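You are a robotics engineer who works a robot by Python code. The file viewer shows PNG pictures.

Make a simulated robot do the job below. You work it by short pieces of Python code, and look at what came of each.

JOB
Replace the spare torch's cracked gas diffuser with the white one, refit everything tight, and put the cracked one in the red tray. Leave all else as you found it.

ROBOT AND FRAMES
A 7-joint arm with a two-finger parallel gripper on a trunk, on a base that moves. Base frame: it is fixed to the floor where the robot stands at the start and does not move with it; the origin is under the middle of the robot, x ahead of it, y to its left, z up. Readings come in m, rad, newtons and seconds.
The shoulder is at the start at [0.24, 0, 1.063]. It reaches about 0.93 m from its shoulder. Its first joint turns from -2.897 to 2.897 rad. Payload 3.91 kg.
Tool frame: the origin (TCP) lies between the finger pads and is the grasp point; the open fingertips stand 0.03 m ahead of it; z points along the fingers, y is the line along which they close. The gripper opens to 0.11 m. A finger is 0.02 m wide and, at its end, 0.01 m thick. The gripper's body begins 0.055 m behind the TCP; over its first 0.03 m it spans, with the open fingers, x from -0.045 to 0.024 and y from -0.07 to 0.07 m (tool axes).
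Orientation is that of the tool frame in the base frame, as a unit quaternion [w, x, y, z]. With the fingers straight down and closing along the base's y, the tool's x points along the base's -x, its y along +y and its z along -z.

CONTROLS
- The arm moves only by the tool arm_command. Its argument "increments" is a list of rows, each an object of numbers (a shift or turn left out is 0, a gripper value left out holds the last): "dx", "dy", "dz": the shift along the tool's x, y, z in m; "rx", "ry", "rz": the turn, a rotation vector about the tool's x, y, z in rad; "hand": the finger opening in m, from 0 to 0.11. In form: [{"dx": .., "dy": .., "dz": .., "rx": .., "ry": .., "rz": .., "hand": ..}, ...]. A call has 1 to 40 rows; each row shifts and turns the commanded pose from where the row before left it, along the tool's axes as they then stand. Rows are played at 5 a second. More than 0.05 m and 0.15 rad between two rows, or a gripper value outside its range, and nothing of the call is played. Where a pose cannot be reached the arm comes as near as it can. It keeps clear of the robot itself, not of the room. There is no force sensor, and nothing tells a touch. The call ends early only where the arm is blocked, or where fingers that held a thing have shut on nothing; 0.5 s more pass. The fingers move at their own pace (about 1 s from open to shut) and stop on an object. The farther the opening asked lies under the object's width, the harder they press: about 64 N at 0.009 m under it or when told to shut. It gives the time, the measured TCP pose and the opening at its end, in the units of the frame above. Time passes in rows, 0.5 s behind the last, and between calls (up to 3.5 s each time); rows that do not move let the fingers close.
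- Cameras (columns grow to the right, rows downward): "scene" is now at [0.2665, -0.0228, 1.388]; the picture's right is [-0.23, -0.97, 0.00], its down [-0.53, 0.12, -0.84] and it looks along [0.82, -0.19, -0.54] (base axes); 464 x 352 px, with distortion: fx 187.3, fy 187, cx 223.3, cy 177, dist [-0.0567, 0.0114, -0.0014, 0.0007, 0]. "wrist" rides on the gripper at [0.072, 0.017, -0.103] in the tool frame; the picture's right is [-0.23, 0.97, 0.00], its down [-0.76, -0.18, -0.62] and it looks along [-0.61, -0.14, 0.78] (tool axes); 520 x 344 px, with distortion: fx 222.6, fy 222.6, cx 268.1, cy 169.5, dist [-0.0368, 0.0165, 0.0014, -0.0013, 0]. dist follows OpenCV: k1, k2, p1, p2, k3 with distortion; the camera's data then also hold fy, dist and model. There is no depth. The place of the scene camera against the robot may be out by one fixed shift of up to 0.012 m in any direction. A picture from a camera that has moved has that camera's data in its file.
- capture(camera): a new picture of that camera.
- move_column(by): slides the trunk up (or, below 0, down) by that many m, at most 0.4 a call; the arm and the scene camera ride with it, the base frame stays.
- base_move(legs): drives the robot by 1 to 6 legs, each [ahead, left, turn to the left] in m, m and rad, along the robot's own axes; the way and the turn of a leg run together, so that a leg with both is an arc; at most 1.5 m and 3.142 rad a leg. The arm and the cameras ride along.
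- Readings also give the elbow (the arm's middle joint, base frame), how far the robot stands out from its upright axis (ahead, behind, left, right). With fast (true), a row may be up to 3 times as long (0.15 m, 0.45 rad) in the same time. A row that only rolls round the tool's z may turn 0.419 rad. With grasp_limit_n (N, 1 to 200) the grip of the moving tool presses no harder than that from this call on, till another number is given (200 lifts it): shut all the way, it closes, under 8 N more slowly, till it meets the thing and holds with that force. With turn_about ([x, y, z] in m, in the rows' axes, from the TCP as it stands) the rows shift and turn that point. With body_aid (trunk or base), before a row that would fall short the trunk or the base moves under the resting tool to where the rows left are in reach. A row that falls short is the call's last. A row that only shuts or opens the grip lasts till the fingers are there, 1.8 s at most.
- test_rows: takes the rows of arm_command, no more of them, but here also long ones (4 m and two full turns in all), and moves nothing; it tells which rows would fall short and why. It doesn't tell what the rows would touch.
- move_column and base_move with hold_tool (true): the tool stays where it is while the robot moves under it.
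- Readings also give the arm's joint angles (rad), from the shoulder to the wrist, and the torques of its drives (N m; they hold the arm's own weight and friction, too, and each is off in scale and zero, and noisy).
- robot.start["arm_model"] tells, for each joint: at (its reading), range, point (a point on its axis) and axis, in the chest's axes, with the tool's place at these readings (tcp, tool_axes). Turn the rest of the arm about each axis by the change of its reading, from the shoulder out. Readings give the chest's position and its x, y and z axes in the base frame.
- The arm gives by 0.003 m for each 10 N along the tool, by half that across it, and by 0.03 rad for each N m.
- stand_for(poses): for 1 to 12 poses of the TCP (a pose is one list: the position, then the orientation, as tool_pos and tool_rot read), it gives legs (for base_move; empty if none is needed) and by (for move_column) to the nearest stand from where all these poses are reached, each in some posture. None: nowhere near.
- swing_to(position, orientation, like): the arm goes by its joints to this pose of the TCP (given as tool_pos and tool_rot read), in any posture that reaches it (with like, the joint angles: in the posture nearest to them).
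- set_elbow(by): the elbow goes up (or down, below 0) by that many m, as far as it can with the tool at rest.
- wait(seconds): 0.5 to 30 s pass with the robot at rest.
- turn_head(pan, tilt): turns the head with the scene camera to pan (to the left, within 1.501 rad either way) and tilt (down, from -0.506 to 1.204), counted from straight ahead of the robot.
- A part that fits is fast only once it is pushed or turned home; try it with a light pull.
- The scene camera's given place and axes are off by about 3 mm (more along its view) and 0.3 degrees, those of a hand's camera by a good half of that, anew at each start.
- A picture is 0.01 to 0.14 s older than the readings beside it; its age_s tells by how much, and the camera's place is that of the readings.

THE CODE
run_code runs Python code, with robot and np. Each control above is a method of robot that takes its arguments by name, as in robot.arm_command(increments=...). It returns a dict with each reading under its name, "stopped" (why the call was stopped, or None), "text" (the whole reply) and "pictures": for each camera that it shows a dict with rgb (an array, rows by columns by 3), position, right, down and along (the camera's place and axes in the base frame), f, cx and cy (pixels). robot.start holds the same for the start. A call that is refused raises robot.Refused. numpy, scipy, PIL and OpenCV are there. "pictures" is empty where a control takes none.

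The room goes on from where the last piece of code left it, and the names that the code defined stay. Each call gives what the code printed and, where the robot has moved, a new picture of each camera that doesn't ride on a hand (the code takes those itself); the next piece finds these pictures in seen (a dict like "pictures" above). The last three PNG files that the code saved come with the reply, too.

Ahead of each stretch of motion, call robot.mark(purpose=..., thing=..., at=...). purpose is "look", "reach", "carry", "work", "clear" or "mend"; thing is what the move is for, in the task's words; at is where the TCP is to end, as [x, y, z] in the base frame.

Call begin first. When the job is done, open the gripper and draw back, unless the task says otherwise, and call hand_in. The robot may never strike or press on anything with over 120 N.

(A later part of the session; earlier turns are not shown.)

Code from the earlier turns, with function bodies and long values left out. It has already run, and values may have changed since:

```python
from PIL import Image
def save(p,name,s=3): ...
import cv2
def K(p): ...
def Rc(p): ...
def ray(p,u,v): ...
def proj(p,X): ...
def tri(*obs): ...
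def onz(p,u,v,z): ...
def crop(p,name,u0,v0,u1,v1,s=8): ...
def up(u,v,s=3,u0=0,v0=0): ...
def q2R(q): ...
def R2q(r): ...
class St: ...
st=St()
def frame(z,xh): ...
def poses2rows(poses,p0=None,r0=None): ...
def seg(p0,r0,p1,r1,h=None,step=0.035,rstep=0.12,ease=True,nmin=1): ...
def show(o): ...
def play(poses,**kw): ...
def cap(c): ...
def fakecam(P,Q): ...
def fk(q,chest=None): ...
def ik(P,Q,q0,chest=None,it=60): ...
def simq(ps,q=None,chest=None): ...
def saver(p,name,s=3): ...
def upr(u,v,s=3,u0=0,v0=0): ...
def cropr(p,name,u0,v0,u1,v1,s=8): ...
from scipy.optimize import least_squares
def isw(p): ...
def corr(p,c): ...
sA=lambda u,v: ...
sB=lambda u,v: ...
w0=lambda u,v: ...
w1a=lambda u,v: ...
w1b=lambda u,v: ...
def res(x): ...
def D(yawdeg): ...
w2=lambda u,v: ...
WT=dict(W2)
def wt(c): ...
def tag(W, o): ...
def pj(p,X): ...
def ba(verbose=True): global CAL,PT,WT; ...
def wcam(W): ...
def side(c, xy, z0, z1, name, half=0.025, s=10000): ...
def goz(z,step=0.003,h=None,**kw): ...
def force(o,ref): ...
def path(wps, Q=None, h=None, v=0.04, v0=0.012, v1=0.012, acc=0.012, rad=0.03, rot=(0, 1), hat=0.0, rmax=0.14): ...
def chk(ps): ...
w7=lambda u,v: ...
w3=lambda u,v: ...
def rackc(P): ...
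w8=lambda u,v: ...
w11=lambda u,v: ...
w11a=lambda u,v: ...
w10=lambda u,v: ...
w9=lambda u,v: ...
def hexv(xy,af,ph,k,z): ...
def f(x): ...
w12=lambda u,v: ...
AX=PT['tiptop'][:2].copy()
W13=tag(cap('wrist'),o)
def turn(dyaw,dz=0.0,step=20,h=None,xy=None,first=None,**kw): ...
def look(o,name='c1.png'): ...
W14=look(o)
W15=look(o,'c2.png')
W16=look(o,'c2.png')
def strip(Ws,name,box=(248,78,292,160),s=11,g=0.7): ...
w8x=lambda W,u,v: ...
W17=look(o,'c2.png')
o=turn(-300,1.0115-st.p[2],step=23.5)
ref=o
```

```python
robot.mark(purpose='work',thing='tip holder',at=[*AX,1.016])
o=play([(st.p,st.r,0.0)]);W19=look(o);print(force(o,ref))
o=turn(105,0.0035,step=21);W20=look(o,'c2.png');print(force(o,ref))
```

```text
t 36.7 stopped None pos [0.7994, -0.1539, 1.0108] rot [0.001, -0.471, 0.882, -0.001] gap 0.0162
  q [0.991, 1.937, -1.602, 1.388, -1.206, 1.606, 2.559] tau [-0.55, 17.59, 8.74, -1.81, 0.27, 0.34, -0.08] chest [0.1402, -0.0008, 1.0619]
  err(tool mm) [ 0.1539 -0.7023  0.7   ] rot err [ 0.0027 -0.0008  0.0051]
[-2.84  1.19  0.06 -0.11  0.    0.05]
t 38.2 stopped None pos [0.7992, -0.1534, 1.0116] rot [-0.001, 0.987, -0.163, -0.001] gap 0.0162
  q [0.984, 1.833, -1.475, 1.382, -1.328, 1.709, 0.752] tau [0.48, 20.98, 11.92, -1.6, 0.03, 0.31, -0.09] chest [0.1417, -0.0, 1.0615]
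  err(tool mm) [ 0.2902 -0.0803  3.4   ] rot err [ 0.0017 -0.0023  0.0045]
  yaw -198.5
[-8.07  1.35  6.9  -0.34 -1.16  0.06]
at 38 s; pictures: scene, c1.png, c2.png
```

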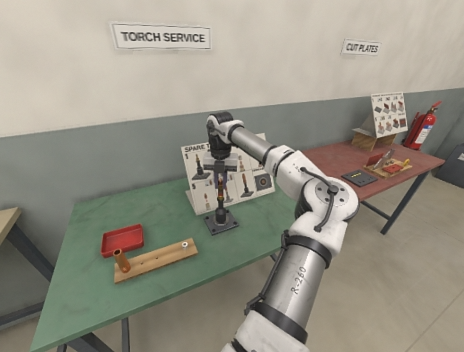

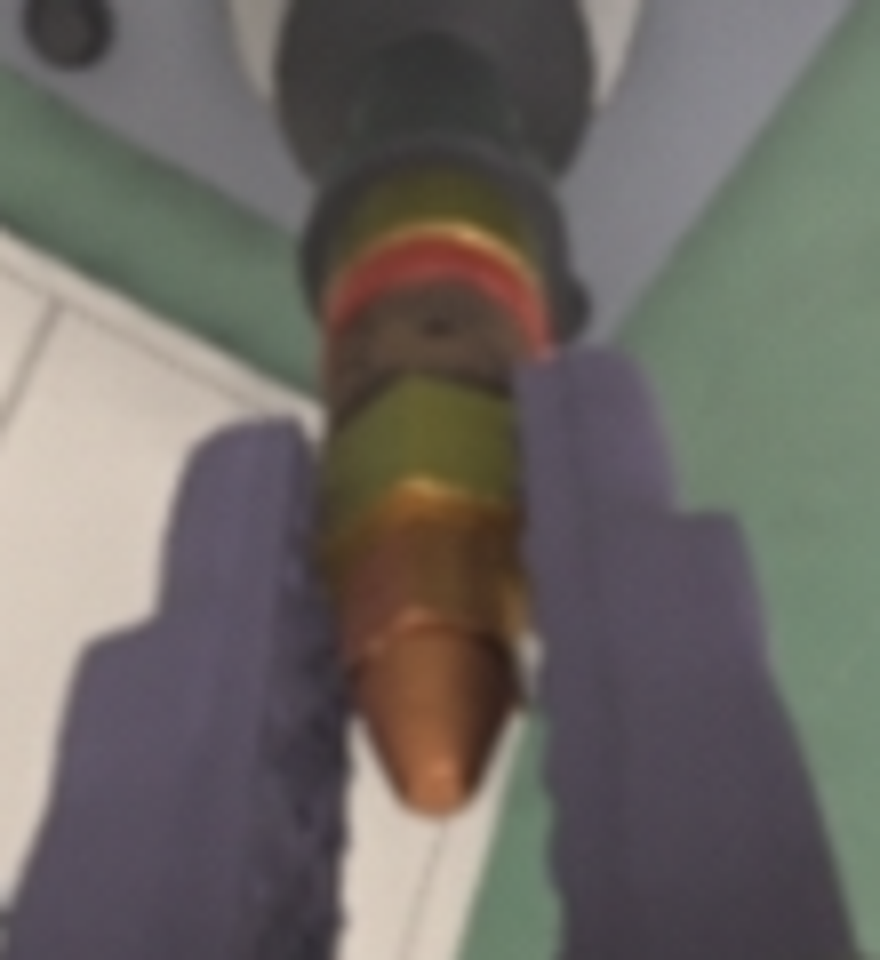

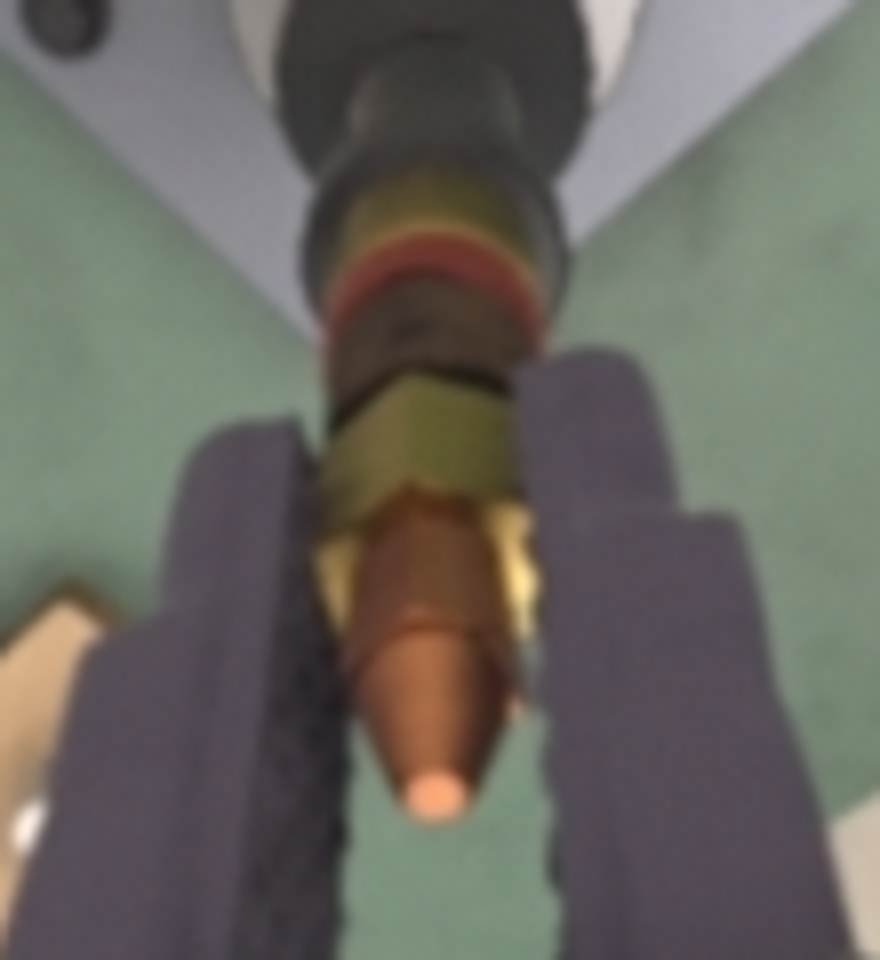

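```python
o=turn(100,0.0003,step=21);W21=look(o,'c1.png');print(force(o,ref))
if st.p[2]-o['tool_pos'][2]>0.0018:
    o=turn(105,0.0005,step=21);W22=look(o,'c2.png');print(force(o,ref))
```

```text
t 39.6 stopped None pos [0.7991, -0.1523, 1.0125] rot [0.0, 0.757, 0.654, -0.001] gap 0.0162
  q [0.979, 1.792, -1.426, 1.382, -1.377, 1.752, -0.988] tau [1.17, 21.96, 12.0, -2.98, -0.89, 0.1, -0.12] chest [0.1415, 0.0002, 1.0617]
  err(tool mm) [1.1018 0.0382 2.8   ] rot err [ 0.0013 -0.0015 -0.0026]
  yaw -98.5
[-3.25 -1.61  8.55 -0.5  -0.78  0.09]
t 41.0 stopped None pos [0.7987, -0.1528, 1.0129] rot [-0.001, -0.06, 0.998, -0.001] gap 0.0162
  q [0.977, 1.768, -1.396, 1.384, -1.405, 1.775, -2.82] tau [1.67, 21.57, 12.08, -2.29, -0.85, 0.14, -0.07] chest [0.1415, 0.0002, 1.0618]
  err(tool mm) [0.1319 0.6029 2.9   ] rot err [ 0.0019  0.0021 -0.0066]
  yaw 6.5
[-6.5  -1.23  7.51 -0.54 -1.37  0.04]
at 41 s; pictures: scene, c1.png, c2.png
```

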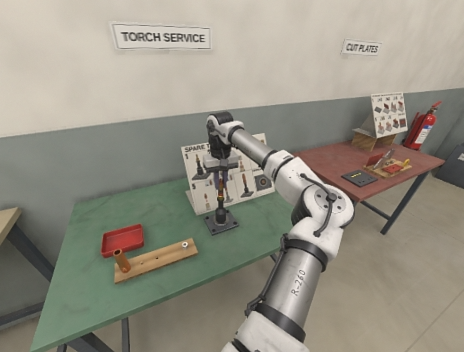

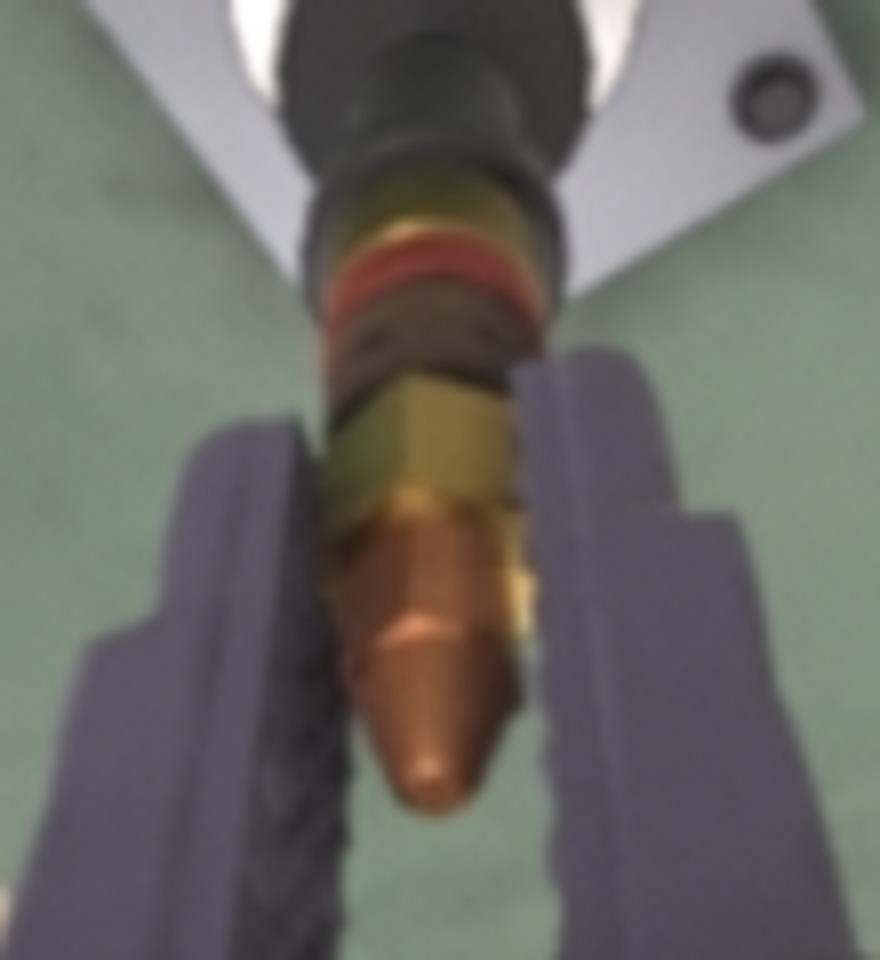

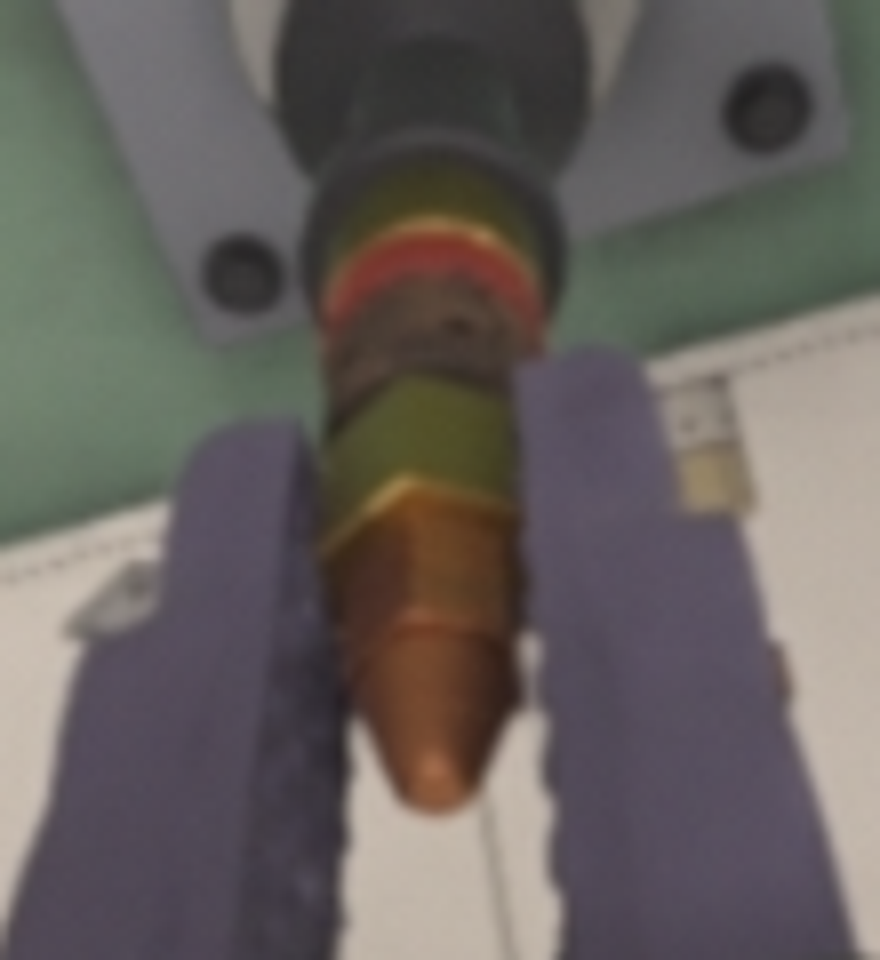

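```python
robot.mark(purpose='work',thing='tip holder',at=[*AX,1.017])
o=play([(st.p,st.r,0.03)])
o=turn(-300,1.0128-st.p[2],step=23.5);ref=o
o=play([(st.p,st.r,0.0)]);W23=look(o);print(force(o,ref))
o=turn(140,0.0038,step=21);W24=look(o,'c2.png');print(force(o,ref))
```

```text
t 41.8 stopped None pos [0.7976, -0.1536, 1.0144] rot [0.001, -0.057, 0.998, 0.0] gap 0.0302
  q [0.976, 1.772, -1.395, 1.379, -1.403, 1.778, -2.819] tau [-0.48, 18.18, 8.91, -1.2, -0.06, -0.04, -0.03] chest [0.1412, 0.0001, 1.0619]
  err(tool mm) [ 1.3154 -0.0674  1.4   ] rot err [ 0.0001 -0.002  -0.0007]
t 44.9 stopped None pos [0.799, -0.1543, 1.0121] rot [0.001, -0.547, 0.837, 0.0] gap 0.0302
  q [0.99, 1.951, -1.618, 1.382, -1.189, 1.595, 2.372] tau [0.35, 18.44, 9.11, -2.46, -0.12, -0.15, -0.07] chest [0.1407, -0.0002, 1.0629]
  err(tool mm) [ 0.7998 -0.4575  0.7   ] rot err [ 0.0011 -0.0017  0.0029]
  yaw -293.5
t 45.7 stopped None pos [0.7984, -0.1544, 1.0124] rot [0.0, -0.546, 0.838, -0.001] gap 0.0163
  q [0.99, 1.951, -1.618, 1.382, -1.189, 1.595, 2.374] tau [-0.26, 17.87, 8.79, -3.22, -0.25, -0.26, -0.11] chest [0.1405, -0.0001, 1.0629]
  err(tool mm) [1.1307 0.0528 0.4   ] rot err [0.0017 0.0011 0.0057]
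[ 4.56 -0.75 -0.2   0.08  0.75  0.04]
t 47.5 stopped None pos [0.7997, -0.1527, 1.0135] rot [-0.001, 0.973, 0.229, 0.0] gap 0.0163
  q [0.981, 1.813, -1.449, 1.379, -1.353, 1.731, -0.031] tau [2.11, 20.65, 11.09, -2.04, -0.42, 0.69, -0.07] chest [0.1412, 0.0001, 1.0628]
  err(tool mm) [ 1.0218 -0.255   3.1   ] rot err [0.0019 0.0005 0.0002]
  yaw -153.5
[-6.99 -0.91  4.93 -0.38 -0.78  0.  ]
at 48 s; pictures: scene, c1.png, c2.png
```

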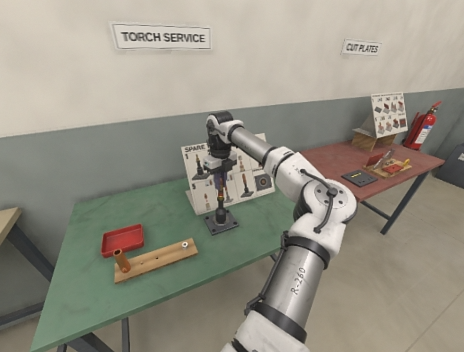

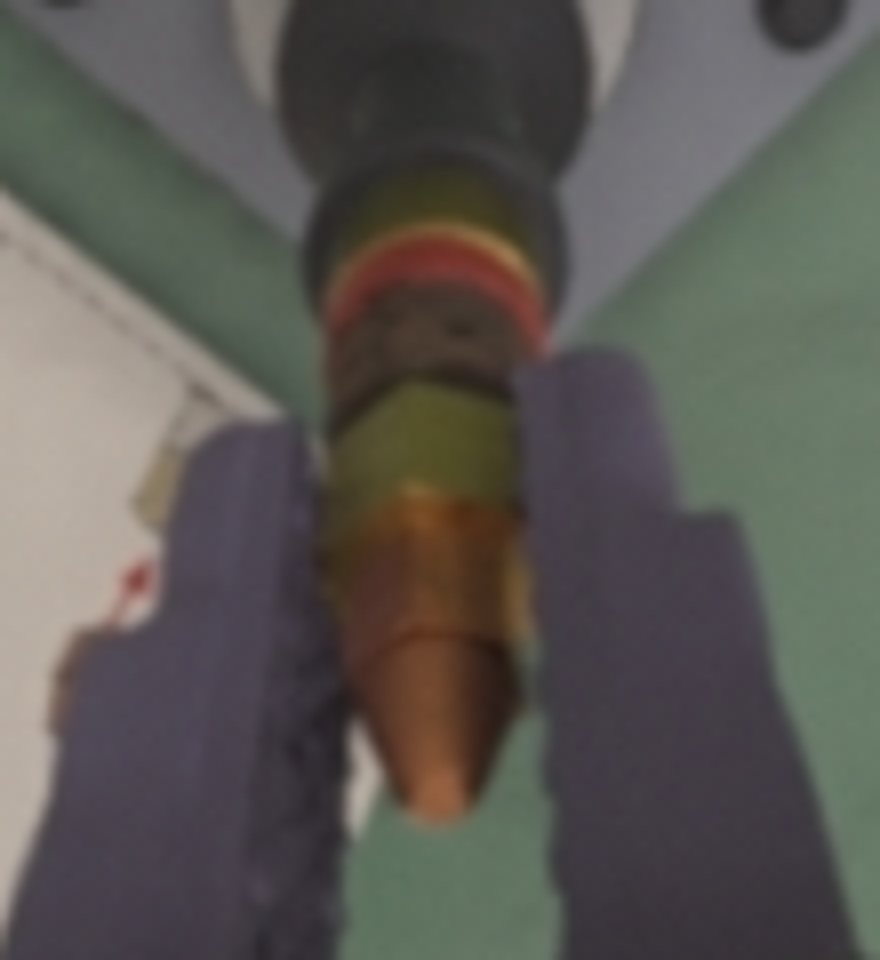

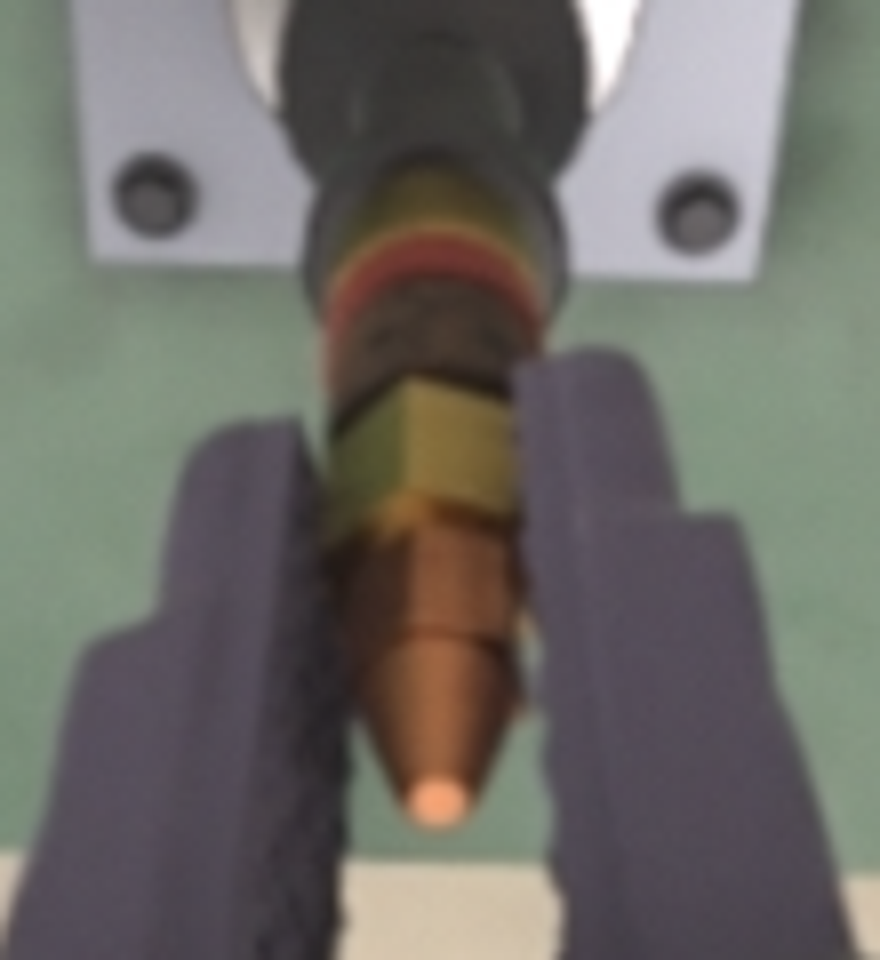

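```python
def onaxis(c,u,v,xy):
    o_,d=ray(c,u,v);t=(np.array(xy)-o_[:2])@d[:2]/(d[:2]@d[:2]);return o_+d*t
for W,uv,ang in [(W14,(437,650),0),(W16,(436,650),150),(W20,(436,796),390),(W24,(438,802),735)]:
    X=onaxis(WT,*up(*uv,8,215,70),(0,0));print(ang,X,W['P'][2]-X[2],onaxis(wcam(W),*up(*uv,8,215,70),AX))
strip([W19,W20,W22,W24],'c1.png',box=(248,88,292,180),s=9)
```

```text
0 [-0.      0.      0.0064] 1.02120827601166 [ 0.7989 -0.1534  1.0194]
150 [ 0.     -0.      0.0065] 1.0222704719743367 [ 0.799  -0.1535  1.0212]
390 [ 0.     -0.0001 -0.0107] 1.0223158682882774 [ 0.7989 -0.1534  1.0214]
735 [-0.      0.0001 -0.0113] 1.0248860745821902 [ 0.799  -0.1537  1.0237]
at 48 s; pictures: c1.png
```

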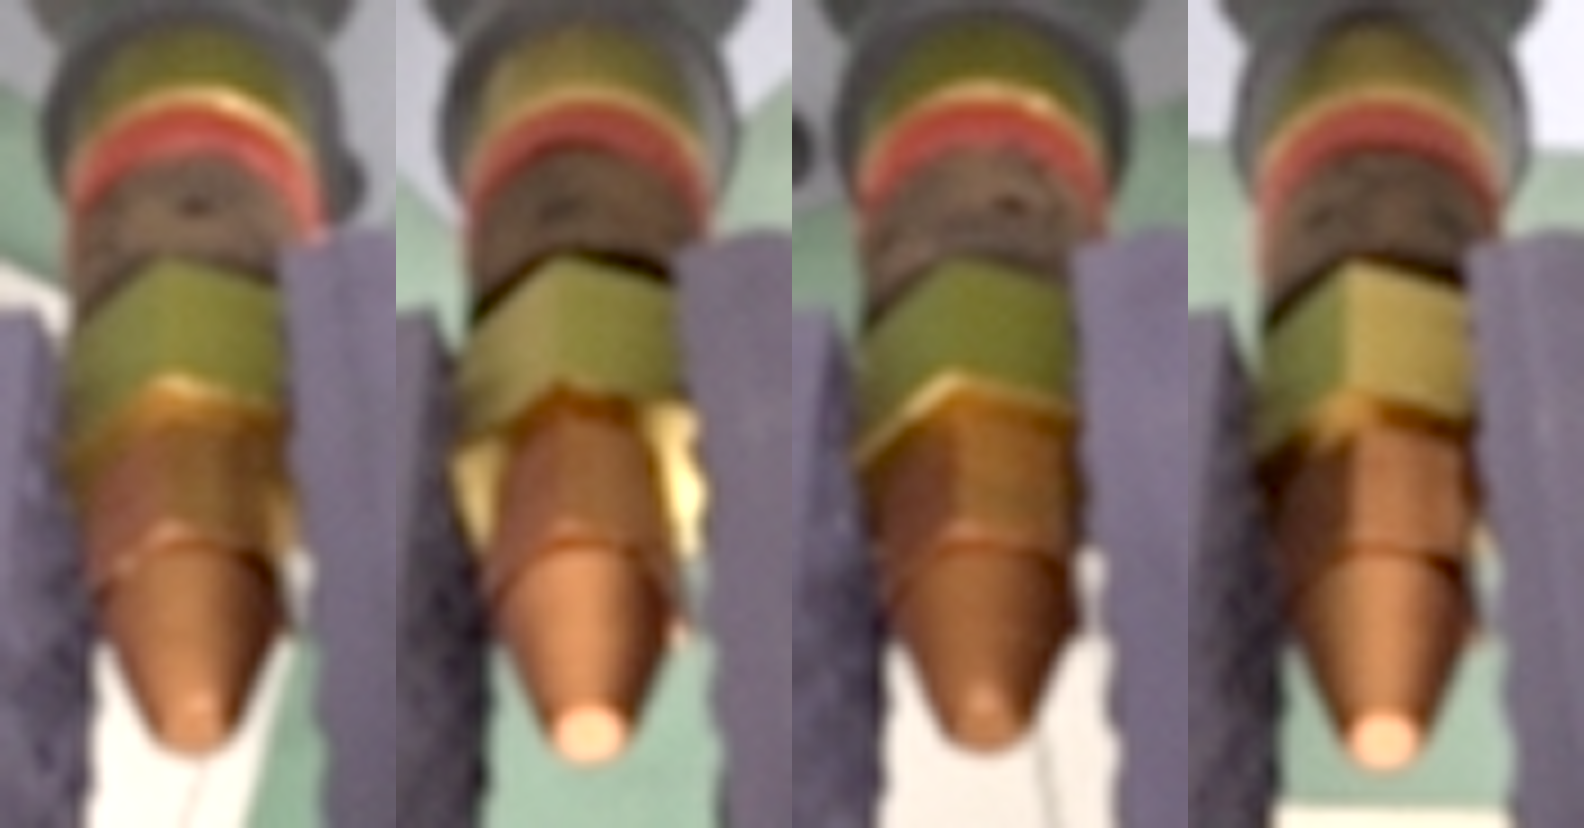

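```python
o=turn(80,0.0003,step=21);print(force(o,ref))
if st.p[2]-o['tool_pos'][2]>0.0018:
    o=turn(84,0.0004,step=21);print(force(o,ref))
W25=look(o,'c2.png')
```

```text
t 48.7 stopped None pos [0.7991, -0.1518, 1.0136] rot [-0.002, 0.598, 0.802, 0.0] gap 0.0163
  q [0.979, 1.794, -1.424, 1.381, -1.372, 1.754, -1.422] tau [3.01, 21.97, 11.93, -3.12, -1.16, 0.09, -0.08] chest [0.1415, 0.0026, 1.0626]
  err(tool mm) [1.4619 0.6423 3.3   ] rot err [ 0.0024  0.0032 -0.0014]
  yaw -73.5
[-4.11 -3.16  7.   -0.37 -1.05  0.01]
t 50.0 stopped None pos [0.7983, -0.1534, 1.0141] rot [-0.002, -0.094, 0.996, 0.0] gap 0.0163
  q [0.977, 1.782, -1.408, 1.381, -1.389, 1.77, -2.892] tau [0.47, 21.72, 12.54, -2.31, -0.84, -0.5, -0.05] chest [0.1414, 0.0024, 1.0623]
  err(tool mm) [0.5922 0.0936 3.2   ] rot err [-0.0004  0.004  -0.0049]
  yaw 10.5
[-1.48  0.51  6.88 -0.54 -0.92 -0.02]
at 50 s; pictures: scene, c2.png
```

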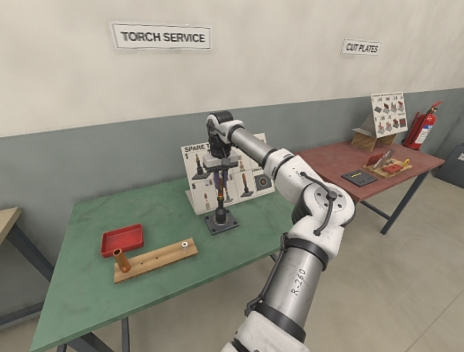

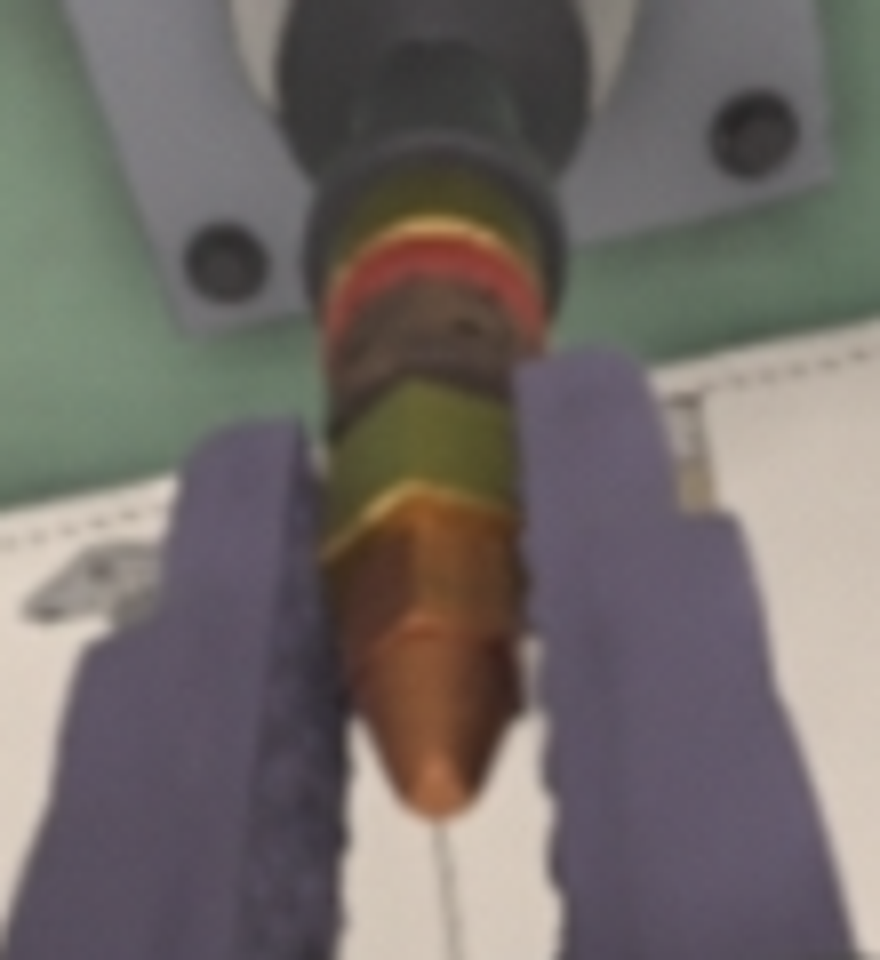

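```python
print(o['robot x, y, heading'],o['chest axes'],W24['o']['robot x, y, heading'])
strip([W17,W22,W25],'c1.png',box=(248,80,292,180),s=10)
def shift(A,B,box):
    g=lambda W:cv2.cvtColor(np.asarray(W['rgb']).astype(np.uint8),cv2.COLOR_RGB2LAB).astype(np.float32)
    a,b=g(A),g(B);u0,v0,u1,v1=box;U,V=np.meshgrid(np.arange(u0,u1),np.arange(v0,v1))
    from scipy.ndimage import map_coordinates as mc
    def f(x):
        d=np.stack([mc(b[v0-10:v1+10,u0-10:u1+10,k],[V-v0+10+x[1],U-u0+10+x[0]],order=3,output=np.float64) for k in range(3)],-1)-a[v0:v1,u0:u1];return (d-d.mean((0,1))).ravel()
    return least_squares(f,[0.1,0.1],diff_step=1e-2).x
print('ring',shift(W22,W25,(258,94,282,106)),'holder',shift(W22,W25,(259,126,277,140)),'tip',shift(W22,W25,(263,160,277,176)))
```

```text
[-0.003, 0.001, 0.001] [[1.0, -0.0001, -0.0005], [0.0001, 1.0, 0.0], [0.0005, 0.0, 1.0]] [-0.003, 0.001, 0.001]
ring [0.0081 0.1576] holder [0.3703 0.6649] tip [0.1819 0.4154]
at 50 s; pictures: c1.png
```

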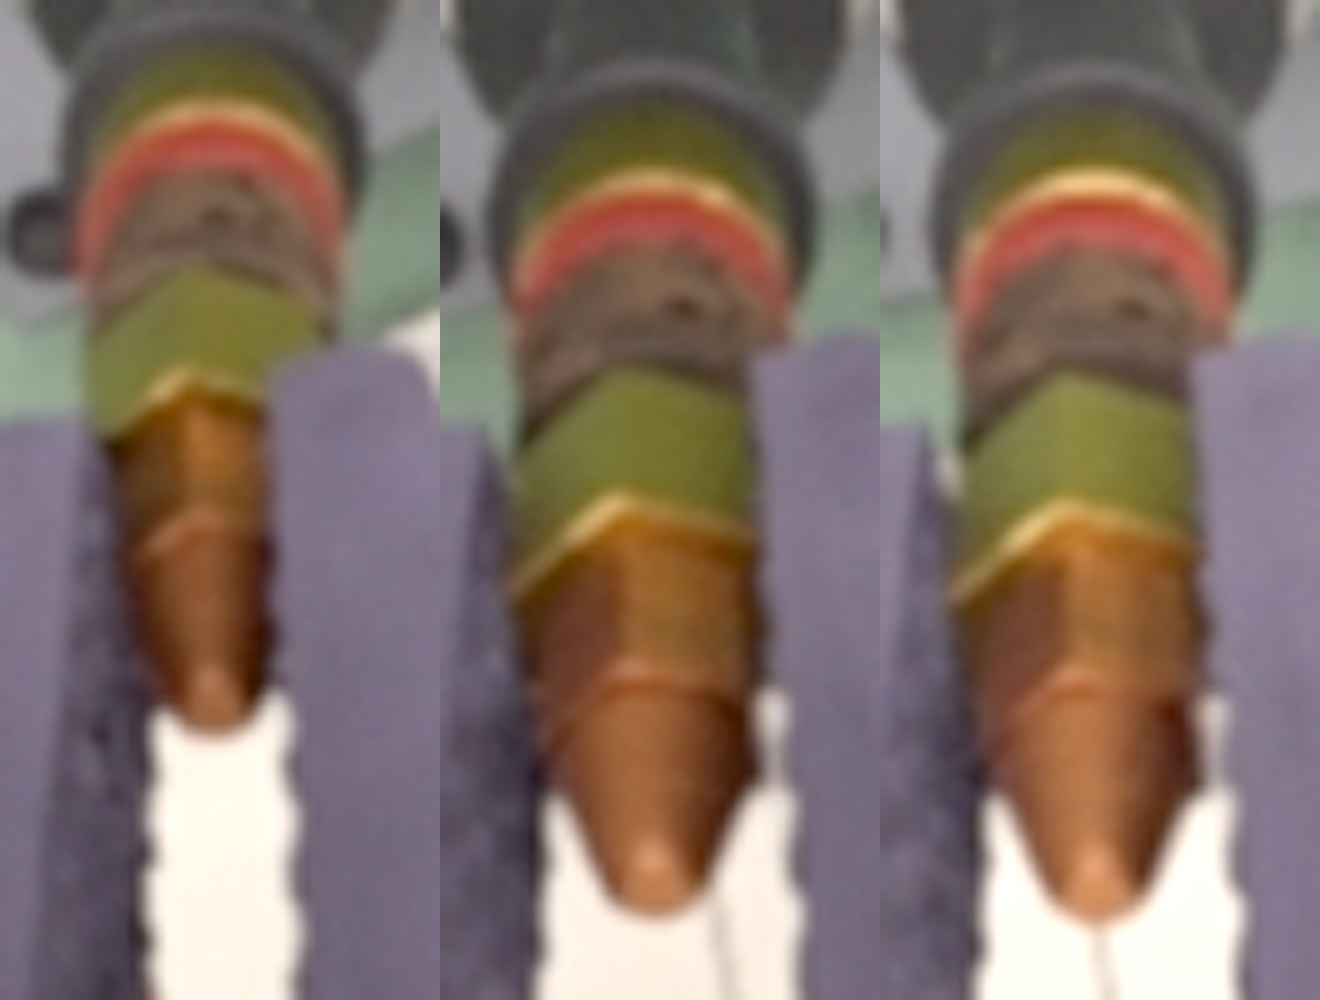

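```python
robot.mark(purpose='work',thing='tip holder',at=[*AX,1.018])
o=play([(st.p,st.r,0.03)])
o=turn(-300,1.0138-st.p[2],step=23.5);ref=o
o=play([(st.p,st.r,0.0)]);W26=look(o);print(force(o,ref))
TOT=899
for d,dz in[(100,0.0035),(100,0.0003),(100,0.0003)]:
    o=turn(d,dz,step=21);TOT+=d;print(TOT,force(o,ref))
    if st.p[2]-o['tool_pos'][2]<0.0018:break
W27=look(o,'c2.png')
```

```text
t 50.9 stopped None pos [0.7993, -0.1548, 1.0177] rot [-0.002, -0.09, 0.996, 0.0] gap 0.03
  q [0.974, 1.787, -1.407, 1.37, -1.386, 1.773, -2.89] tau [0.28, 17.98, 9.09, -0.61, -0.08, -0.17, 0.0] chest [0.141, 0.0024, 1.0624]
  err(tool mm) [-0.1359 -1.4652 -0.4   ] rot err [-0.0004  0.004   0.003 ]
t 54.1 stopped None pos [0.798, -0.1541, 1.0148] rot [0.0, -0.574, 0.819, 0.001] gap 0.03
  q [0.991, 1.927, -1.581, 1.381, -1.216, 1.627, 2.316] tau [-0.6, 17.99, 9.13, -2.56, -0.18, -0.01, -0.09] chest [0.1404, 0.0009, 1.0633]
  err(tool mm) [ 0.975   0.6088 -1.    ] rot err [-0.0016 -0.0012  0.0079]
  yaw -289.5
t 54.9 stopped None pos [0.7985, -0.1543, 1.0143] rot [0.0, -0.574, 0.819, 0.001] gap 0.0161
  q [0.99, 1.927, -1.581, 1.379, -1.218, 1.625, 2.314] tau [0.02, 17.78, 8.94, -1.84, 0.06, 0.02, -0.09] chest [0.1407, 0.0008, 1.0633]
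  err(tool mm) [ 0.9967  0.0707 -0.5   ] rot err [-0.0016 -0.0012  0.0079]
[-3.76  0.39 -1.19  0.11 -0.62 -0.  ]
t 56.4 stopped None pos [0.8003, -0.1529, 1.0149] rot [0.0, 0.997, -0.082, -0.001] gap 0.0161
  q [0.981, 1.831, -1.464, 1.375, -1.333, 1.721, 0.59] tau [1.49, 20.32, 10.96, -1.83, -0.21, 0.72, -0.13] chest [0.142, 0.0002, 1.0624]
  err(tool mm) [ 1.3016 -0.7086  2.4   ] rot err [-0.0002 -0.002  -0.0017]
  yaw -189.5
999 [-8.89 -0.67  4.38 -0.18 -1.13  0.04]
t 57.9 stopped None pos [0.7984, -0.1535, 1.0153] rot [0.0, 0.704, 0.71, -0.001] gap 0.0161
  q [0.977, 1.796, -1.421, 1.379, -1.375, 1.756, -1.145] tau [3.05, 20.04, 10.42, -2.49, -0.97, 0.32, -0.1] chest [0.1417, 0.0004, 1.0624]
  err(tool mm) [-0.1115 -0.5003  2.3   ] rot err [ 0.0014 -0.0014  0.0002]
  yaw -89.5
1099 [-8.15 -3.29  2.63 -0.19 -1.65  0.01]
t 59.3 stopped None pos [0.7975, -0.153, 1.0168] rot [-0.001, -0.091, 0.996, 0.001] gap 0.0161
  q [0.974, 1.768, -1.389, 1.379, -1.405, 1.785, -2.885] tau [-0.22, 20.35, 11.51, -2.05, -0.6, -0.66, -0.11] chest [0.1403, -0.0003, 1.0629]
  err(tool mm) [1.3059 0.6327 1.1   ] rot err [-0.0022  0.0018  0.001 ]
  yaw 10.5
1199 [-2.47  0.68  3.86 -0.24 -1.24  0.02]
at 59 s; pictures: scene, c1.png, c2.png
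```

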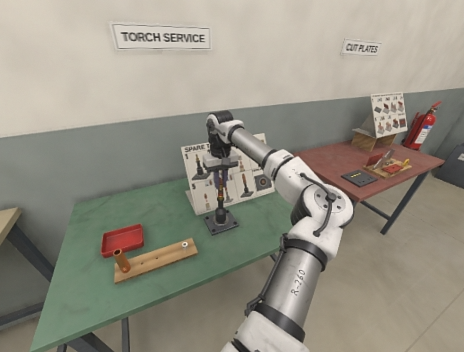

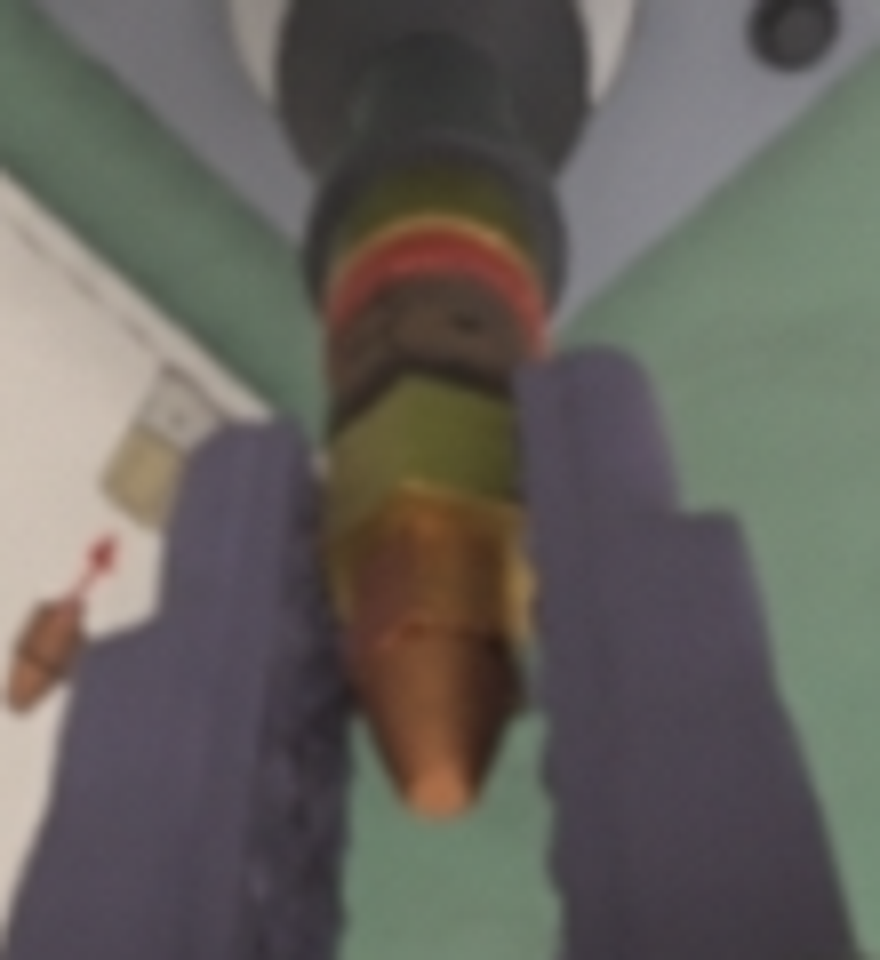

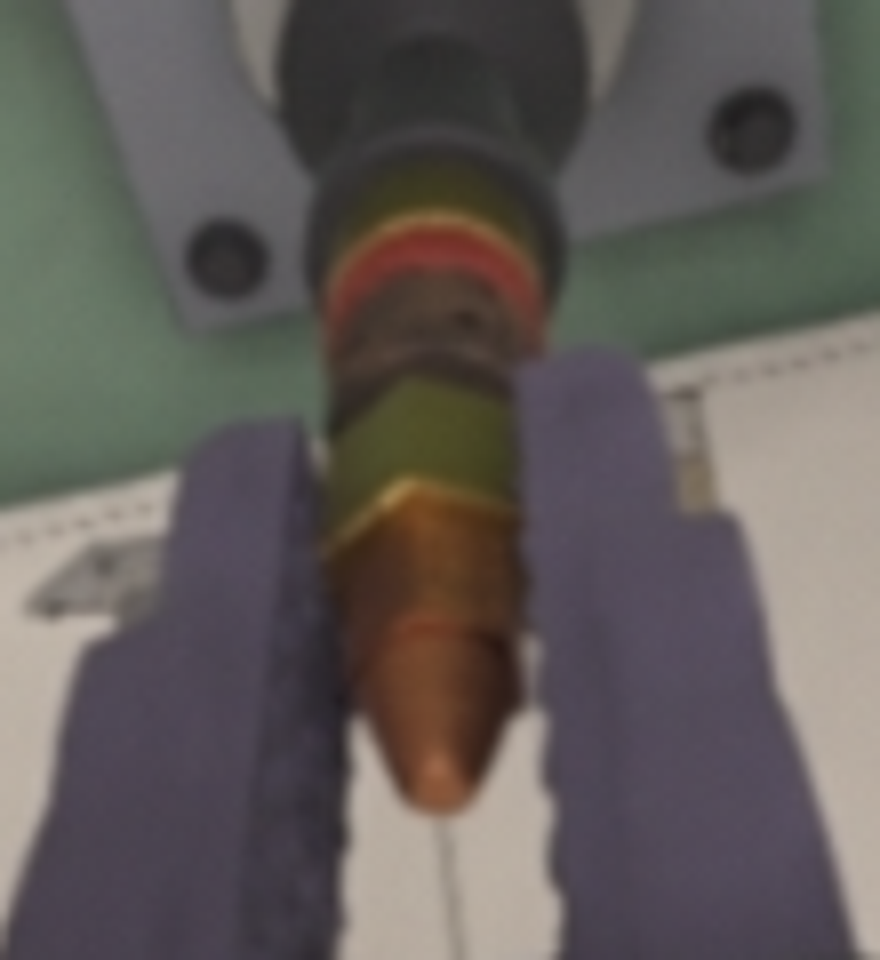

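```python
print('ring',shift(W25,W27,(258,94,282,106)),'holder',shift(W25,W27,(259,126,277,140)))
o=goz(st.p[2]+0.003,step=0.004);print(force(o,ref));W28=look(o,'c2.png')
print('ring',shift(W27,W28,(258,94,282,106)),'holder',shift(W27,W28,(259,126,277,140)))
```

```text
ring [-0.1267 -0.8845] holder [-0.032 -0.335]
t 59.7 stopped None pos [0.7976, -0.153, 1.0168] rot [-0.002, -0.092, 0.996, 0.001] gap 0.0161
  q [0.974, 1.77, -1.389, 1.377, -1.403, 1.787, -2.887] tau [-0.37, 23.98, 13.49, -2.83, -0.76, -0.79, -0.13] chest [0.1406, -0.0003, 1.0627]
  err(tool mm) [1.2076 0.6144 4.1   ] rot err [-0.0024  0.0038 -0.001 ]
[ 0.    0.21 10.86 -0.3  -0.93  0.04]
ring [-0.0341  0.0352] holder [ 0.1712 -0.1315]
at 60 s; pictures: scene, c2.png
```

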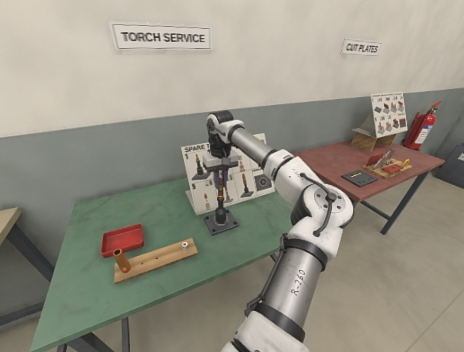

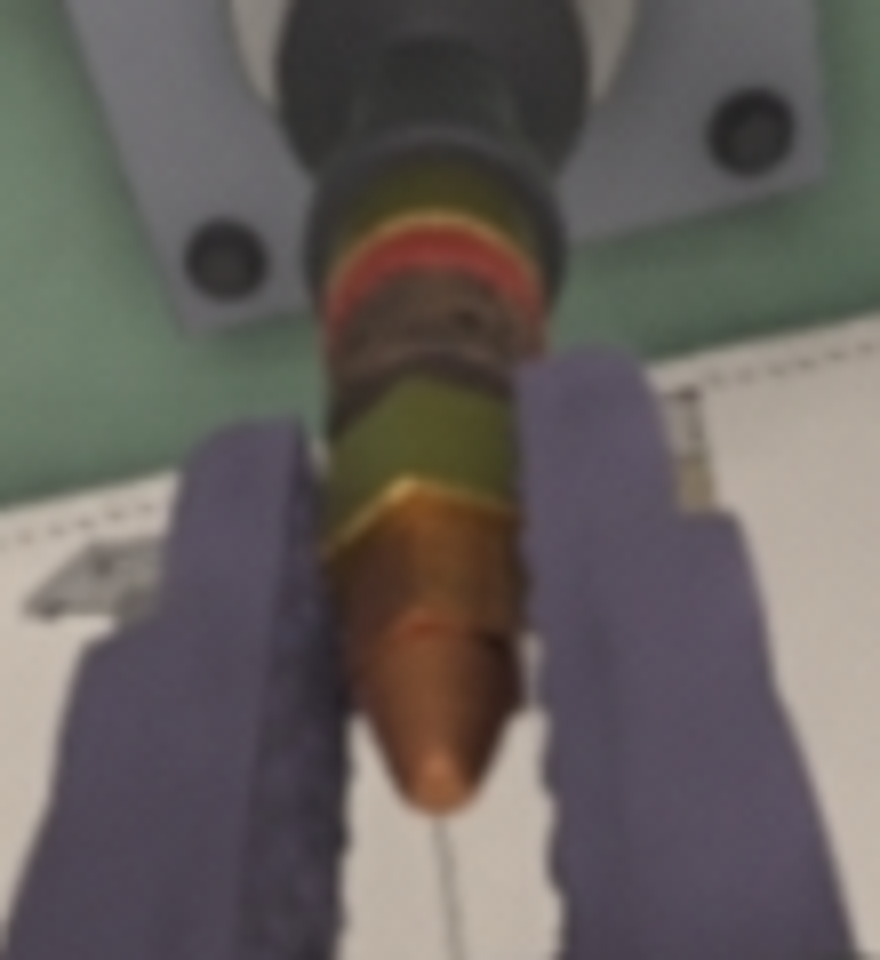

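```python
robot.mark(purpose='work',thing='tip holder',at=[*AX,1.02])
o=play([(np.r_[AX,1.0175],st.r,None),(np.r_[AX,1.0175],st.r,0.03)])
o=turn(-300,1.0155-st.p[2],step=23.5);ref=o
o=play([(st.p,st.r,0.0)]);W29=look(o);print(force(o,ref))
for d,dz in[(80,0.004),(90,0.0004),(90,0.0004),(40,0.0002)]:
    o=turn(d,dz,step=23);TOT+=d;print(TOT,force(o,ref))
    if st.p[2]-o['tool_pos'][2]<0.0016:break
W30=look(o,'c2.png')
```

```text
t 60.7 stopped None pos [0.7999, -0.1524, 1.0192] rot [0.0, -0.09, 0.996, 0.001] gap 0.0301
  q [0.97, 1.772, -1.389, 1.375, -1.405, 1.784, -2.883] tau [-0.07, 18.07, 8.88, -0.89, -0.17, -0.19, -0.02] chest [0.1403, -0.0003, 1.063]
  err(tool mm) [-1.1633  0.7853 -1.7   ] rot err [-0.002  -0.0002  0.003 ]
t 63.8 stopped None pos [0.7994, -0.1542, 1.0171] rot [0.0, -0.573, 0.819, -0.001] gap 0.0301
  q [0.986, 1.955, -1.614, 1.377, -1.187, 1.6, 2.309] tau [-0.25, 18.2, 8.36, -2.85, -0.08, -0.02, -0.13] chest [0.1403, -0.0003, 1.0631]
  err(tool mm) [ 0.602  -0.7443 -1.6   ] rot err [0.0016 0.0012 0.0095]
  yaw -289.5
t 64.6 stopped None pos [0.7989, -0.1537, 1.0161] rot [-0.001, -0.573, 0.819, 0.0] gap 0.0164
  q [0.988, 1.955, -1.616, 1.377, -1.187, 1.602, 2.307] tau [-1.03, 18.23, 9.54, -2.63, -0.13, -0.62, -0.12] chest [0.1402, -0.0004, 1.0631]
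  err(tool mm) [ 0.2976 -0.1061 -0.6   ] rot err [-0.0012  0.0016  0.0095]
[ 0.69  1.54  0.38 -0.09 -0.43 -0.01]
t 65.9 stopped None pos [0.8, -0.154, 1.0163] rot [0.0, 0.966, -0.258, 0.001] gap 0.0162
  q [0.986, 1.869, -1.508, 1.379, -1.293, 1.684, 0.941] tau [-0.99, 19.84, 11.54, -0.94, 0.73, 0.69, -0.07] chest [0.1412, 0.0011, 1.0622]
  err(tool mm) [ 1.2613 -0.0059  3.2   ] rot err [0.0005 0.0019 0.0071]
  yaw -209.5
1279 [-8.69  4.18  5.28 -0.29 -0.79 -0.06]
t 67.1 stopped None pos [0.8001, -0.1525, 1.0167] rot [0.0, 0.863, 0.506, 0.002] gap 0.0162
  q [0.979, 1.794, -1.417, 1.381, -1.377, 1.756, -0.623] tau [1.54, 21.3, 11.37, -2.08, -0.51, 0.49, -0.06] chest [0.1411, 0.0014, 1.0622]
  err(tool mm) [1.3607 0.6097 3.2   ] rot err [-0.002   0.0035 -0.0047]
  yaw -119.5
1369 [-8.3  -0.17  6.24 -0.5  -1.38 -0.07]
t 68.3 stopped None pos [0.7993, -0.1547, 1.0204] rot [0.001, 0.256, 0.967, 0.001] gap 0.0162
  q [0.977, 1.791, -1.403, 1.374, -1.384, 1.77, -2.19] tau [-0.63, 18.34, 9.07, -1.16, -0.01, -0.07, -0.08] chest [0.1399, -0.0001, 1.0626]
  err(tool mm) [-0.9967 -0.948  -0.1   ] rot err [-0.0024 -0.0014  0.0027]
  yaw -29.5
1459 [-5.49  2.83 -0.68 -0.44 -1.1  -0.05]
at 68 s; pictures: scene, c1.png, c2.png
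```

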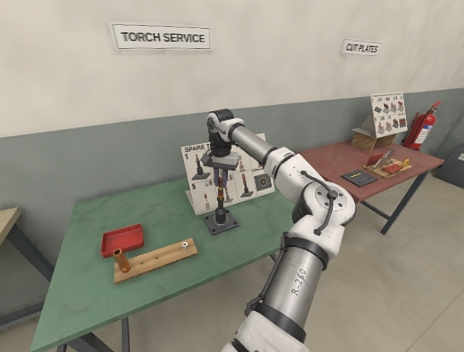

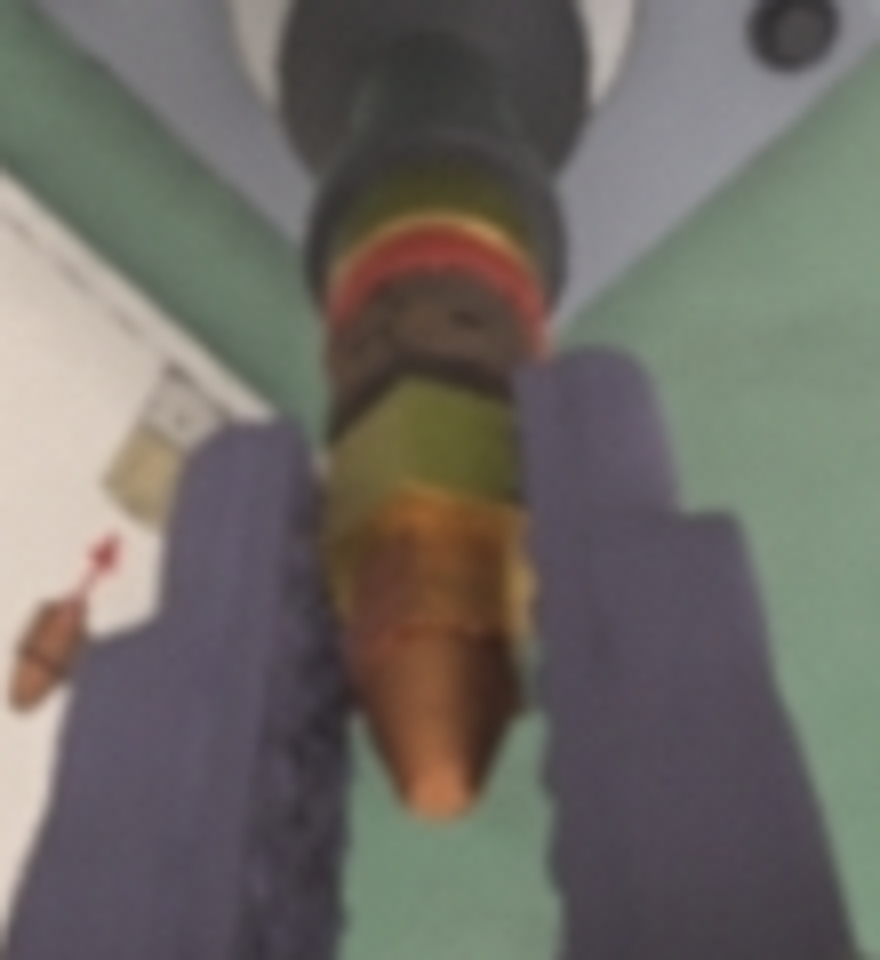

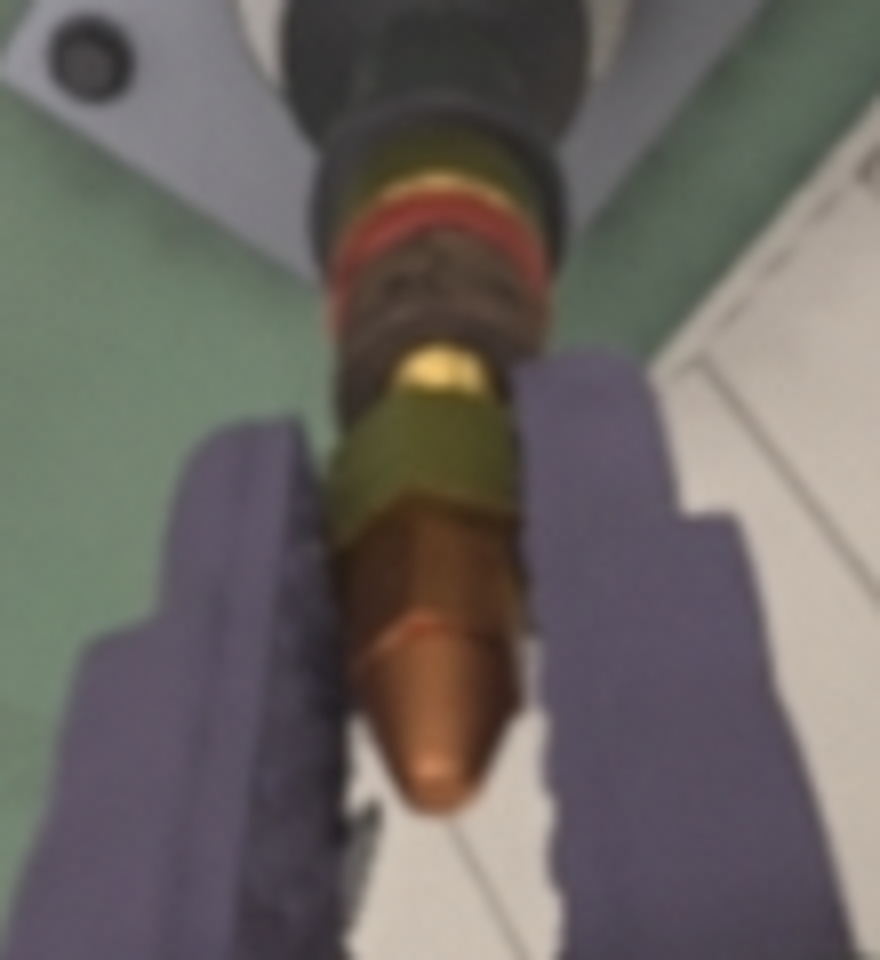

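```python
HP=np.array([0.6868,0.052])
P=np.r_[HP,0.850]
ps=path([[*AX,1.055],[*HP,0.93],P],Q=D(-78.5),rad=[0.018,0.05],rot=(0.12,0.85),v0=0.008,v1=0.006,acc=0.008)
if chk(ps):
    robot.mark(purpose='carry',thing='tip holder with contact tip',at=[*HP,0.845])
    o=play(ps);st.yaw=-78.5;ref=o;W31=look(o,'c1.png');save(W31,'w.png')
```

```text
14 rows: every row is in reach
t 71.6 stopped None pos [0.6868, 0.0533, 0.85] rot [0.002, 0.633, 0.774, 0.0] gap 0.0162
  q [0.873, 1.698, -1.672, 1.998, -1.501, 1.429, -0.656] tau [0.39, 15.19, 9.95, -0.71, 0.0, -0.04, -0.1] chest [0.1399, 0.0001, 1.0625]
  err(tool mm) [1.2739 0.2592 0.    ] rot err [-0.0025 -0.0031  0.001 ]
at 72 s; pictures: scene, c1.png, w.png
```

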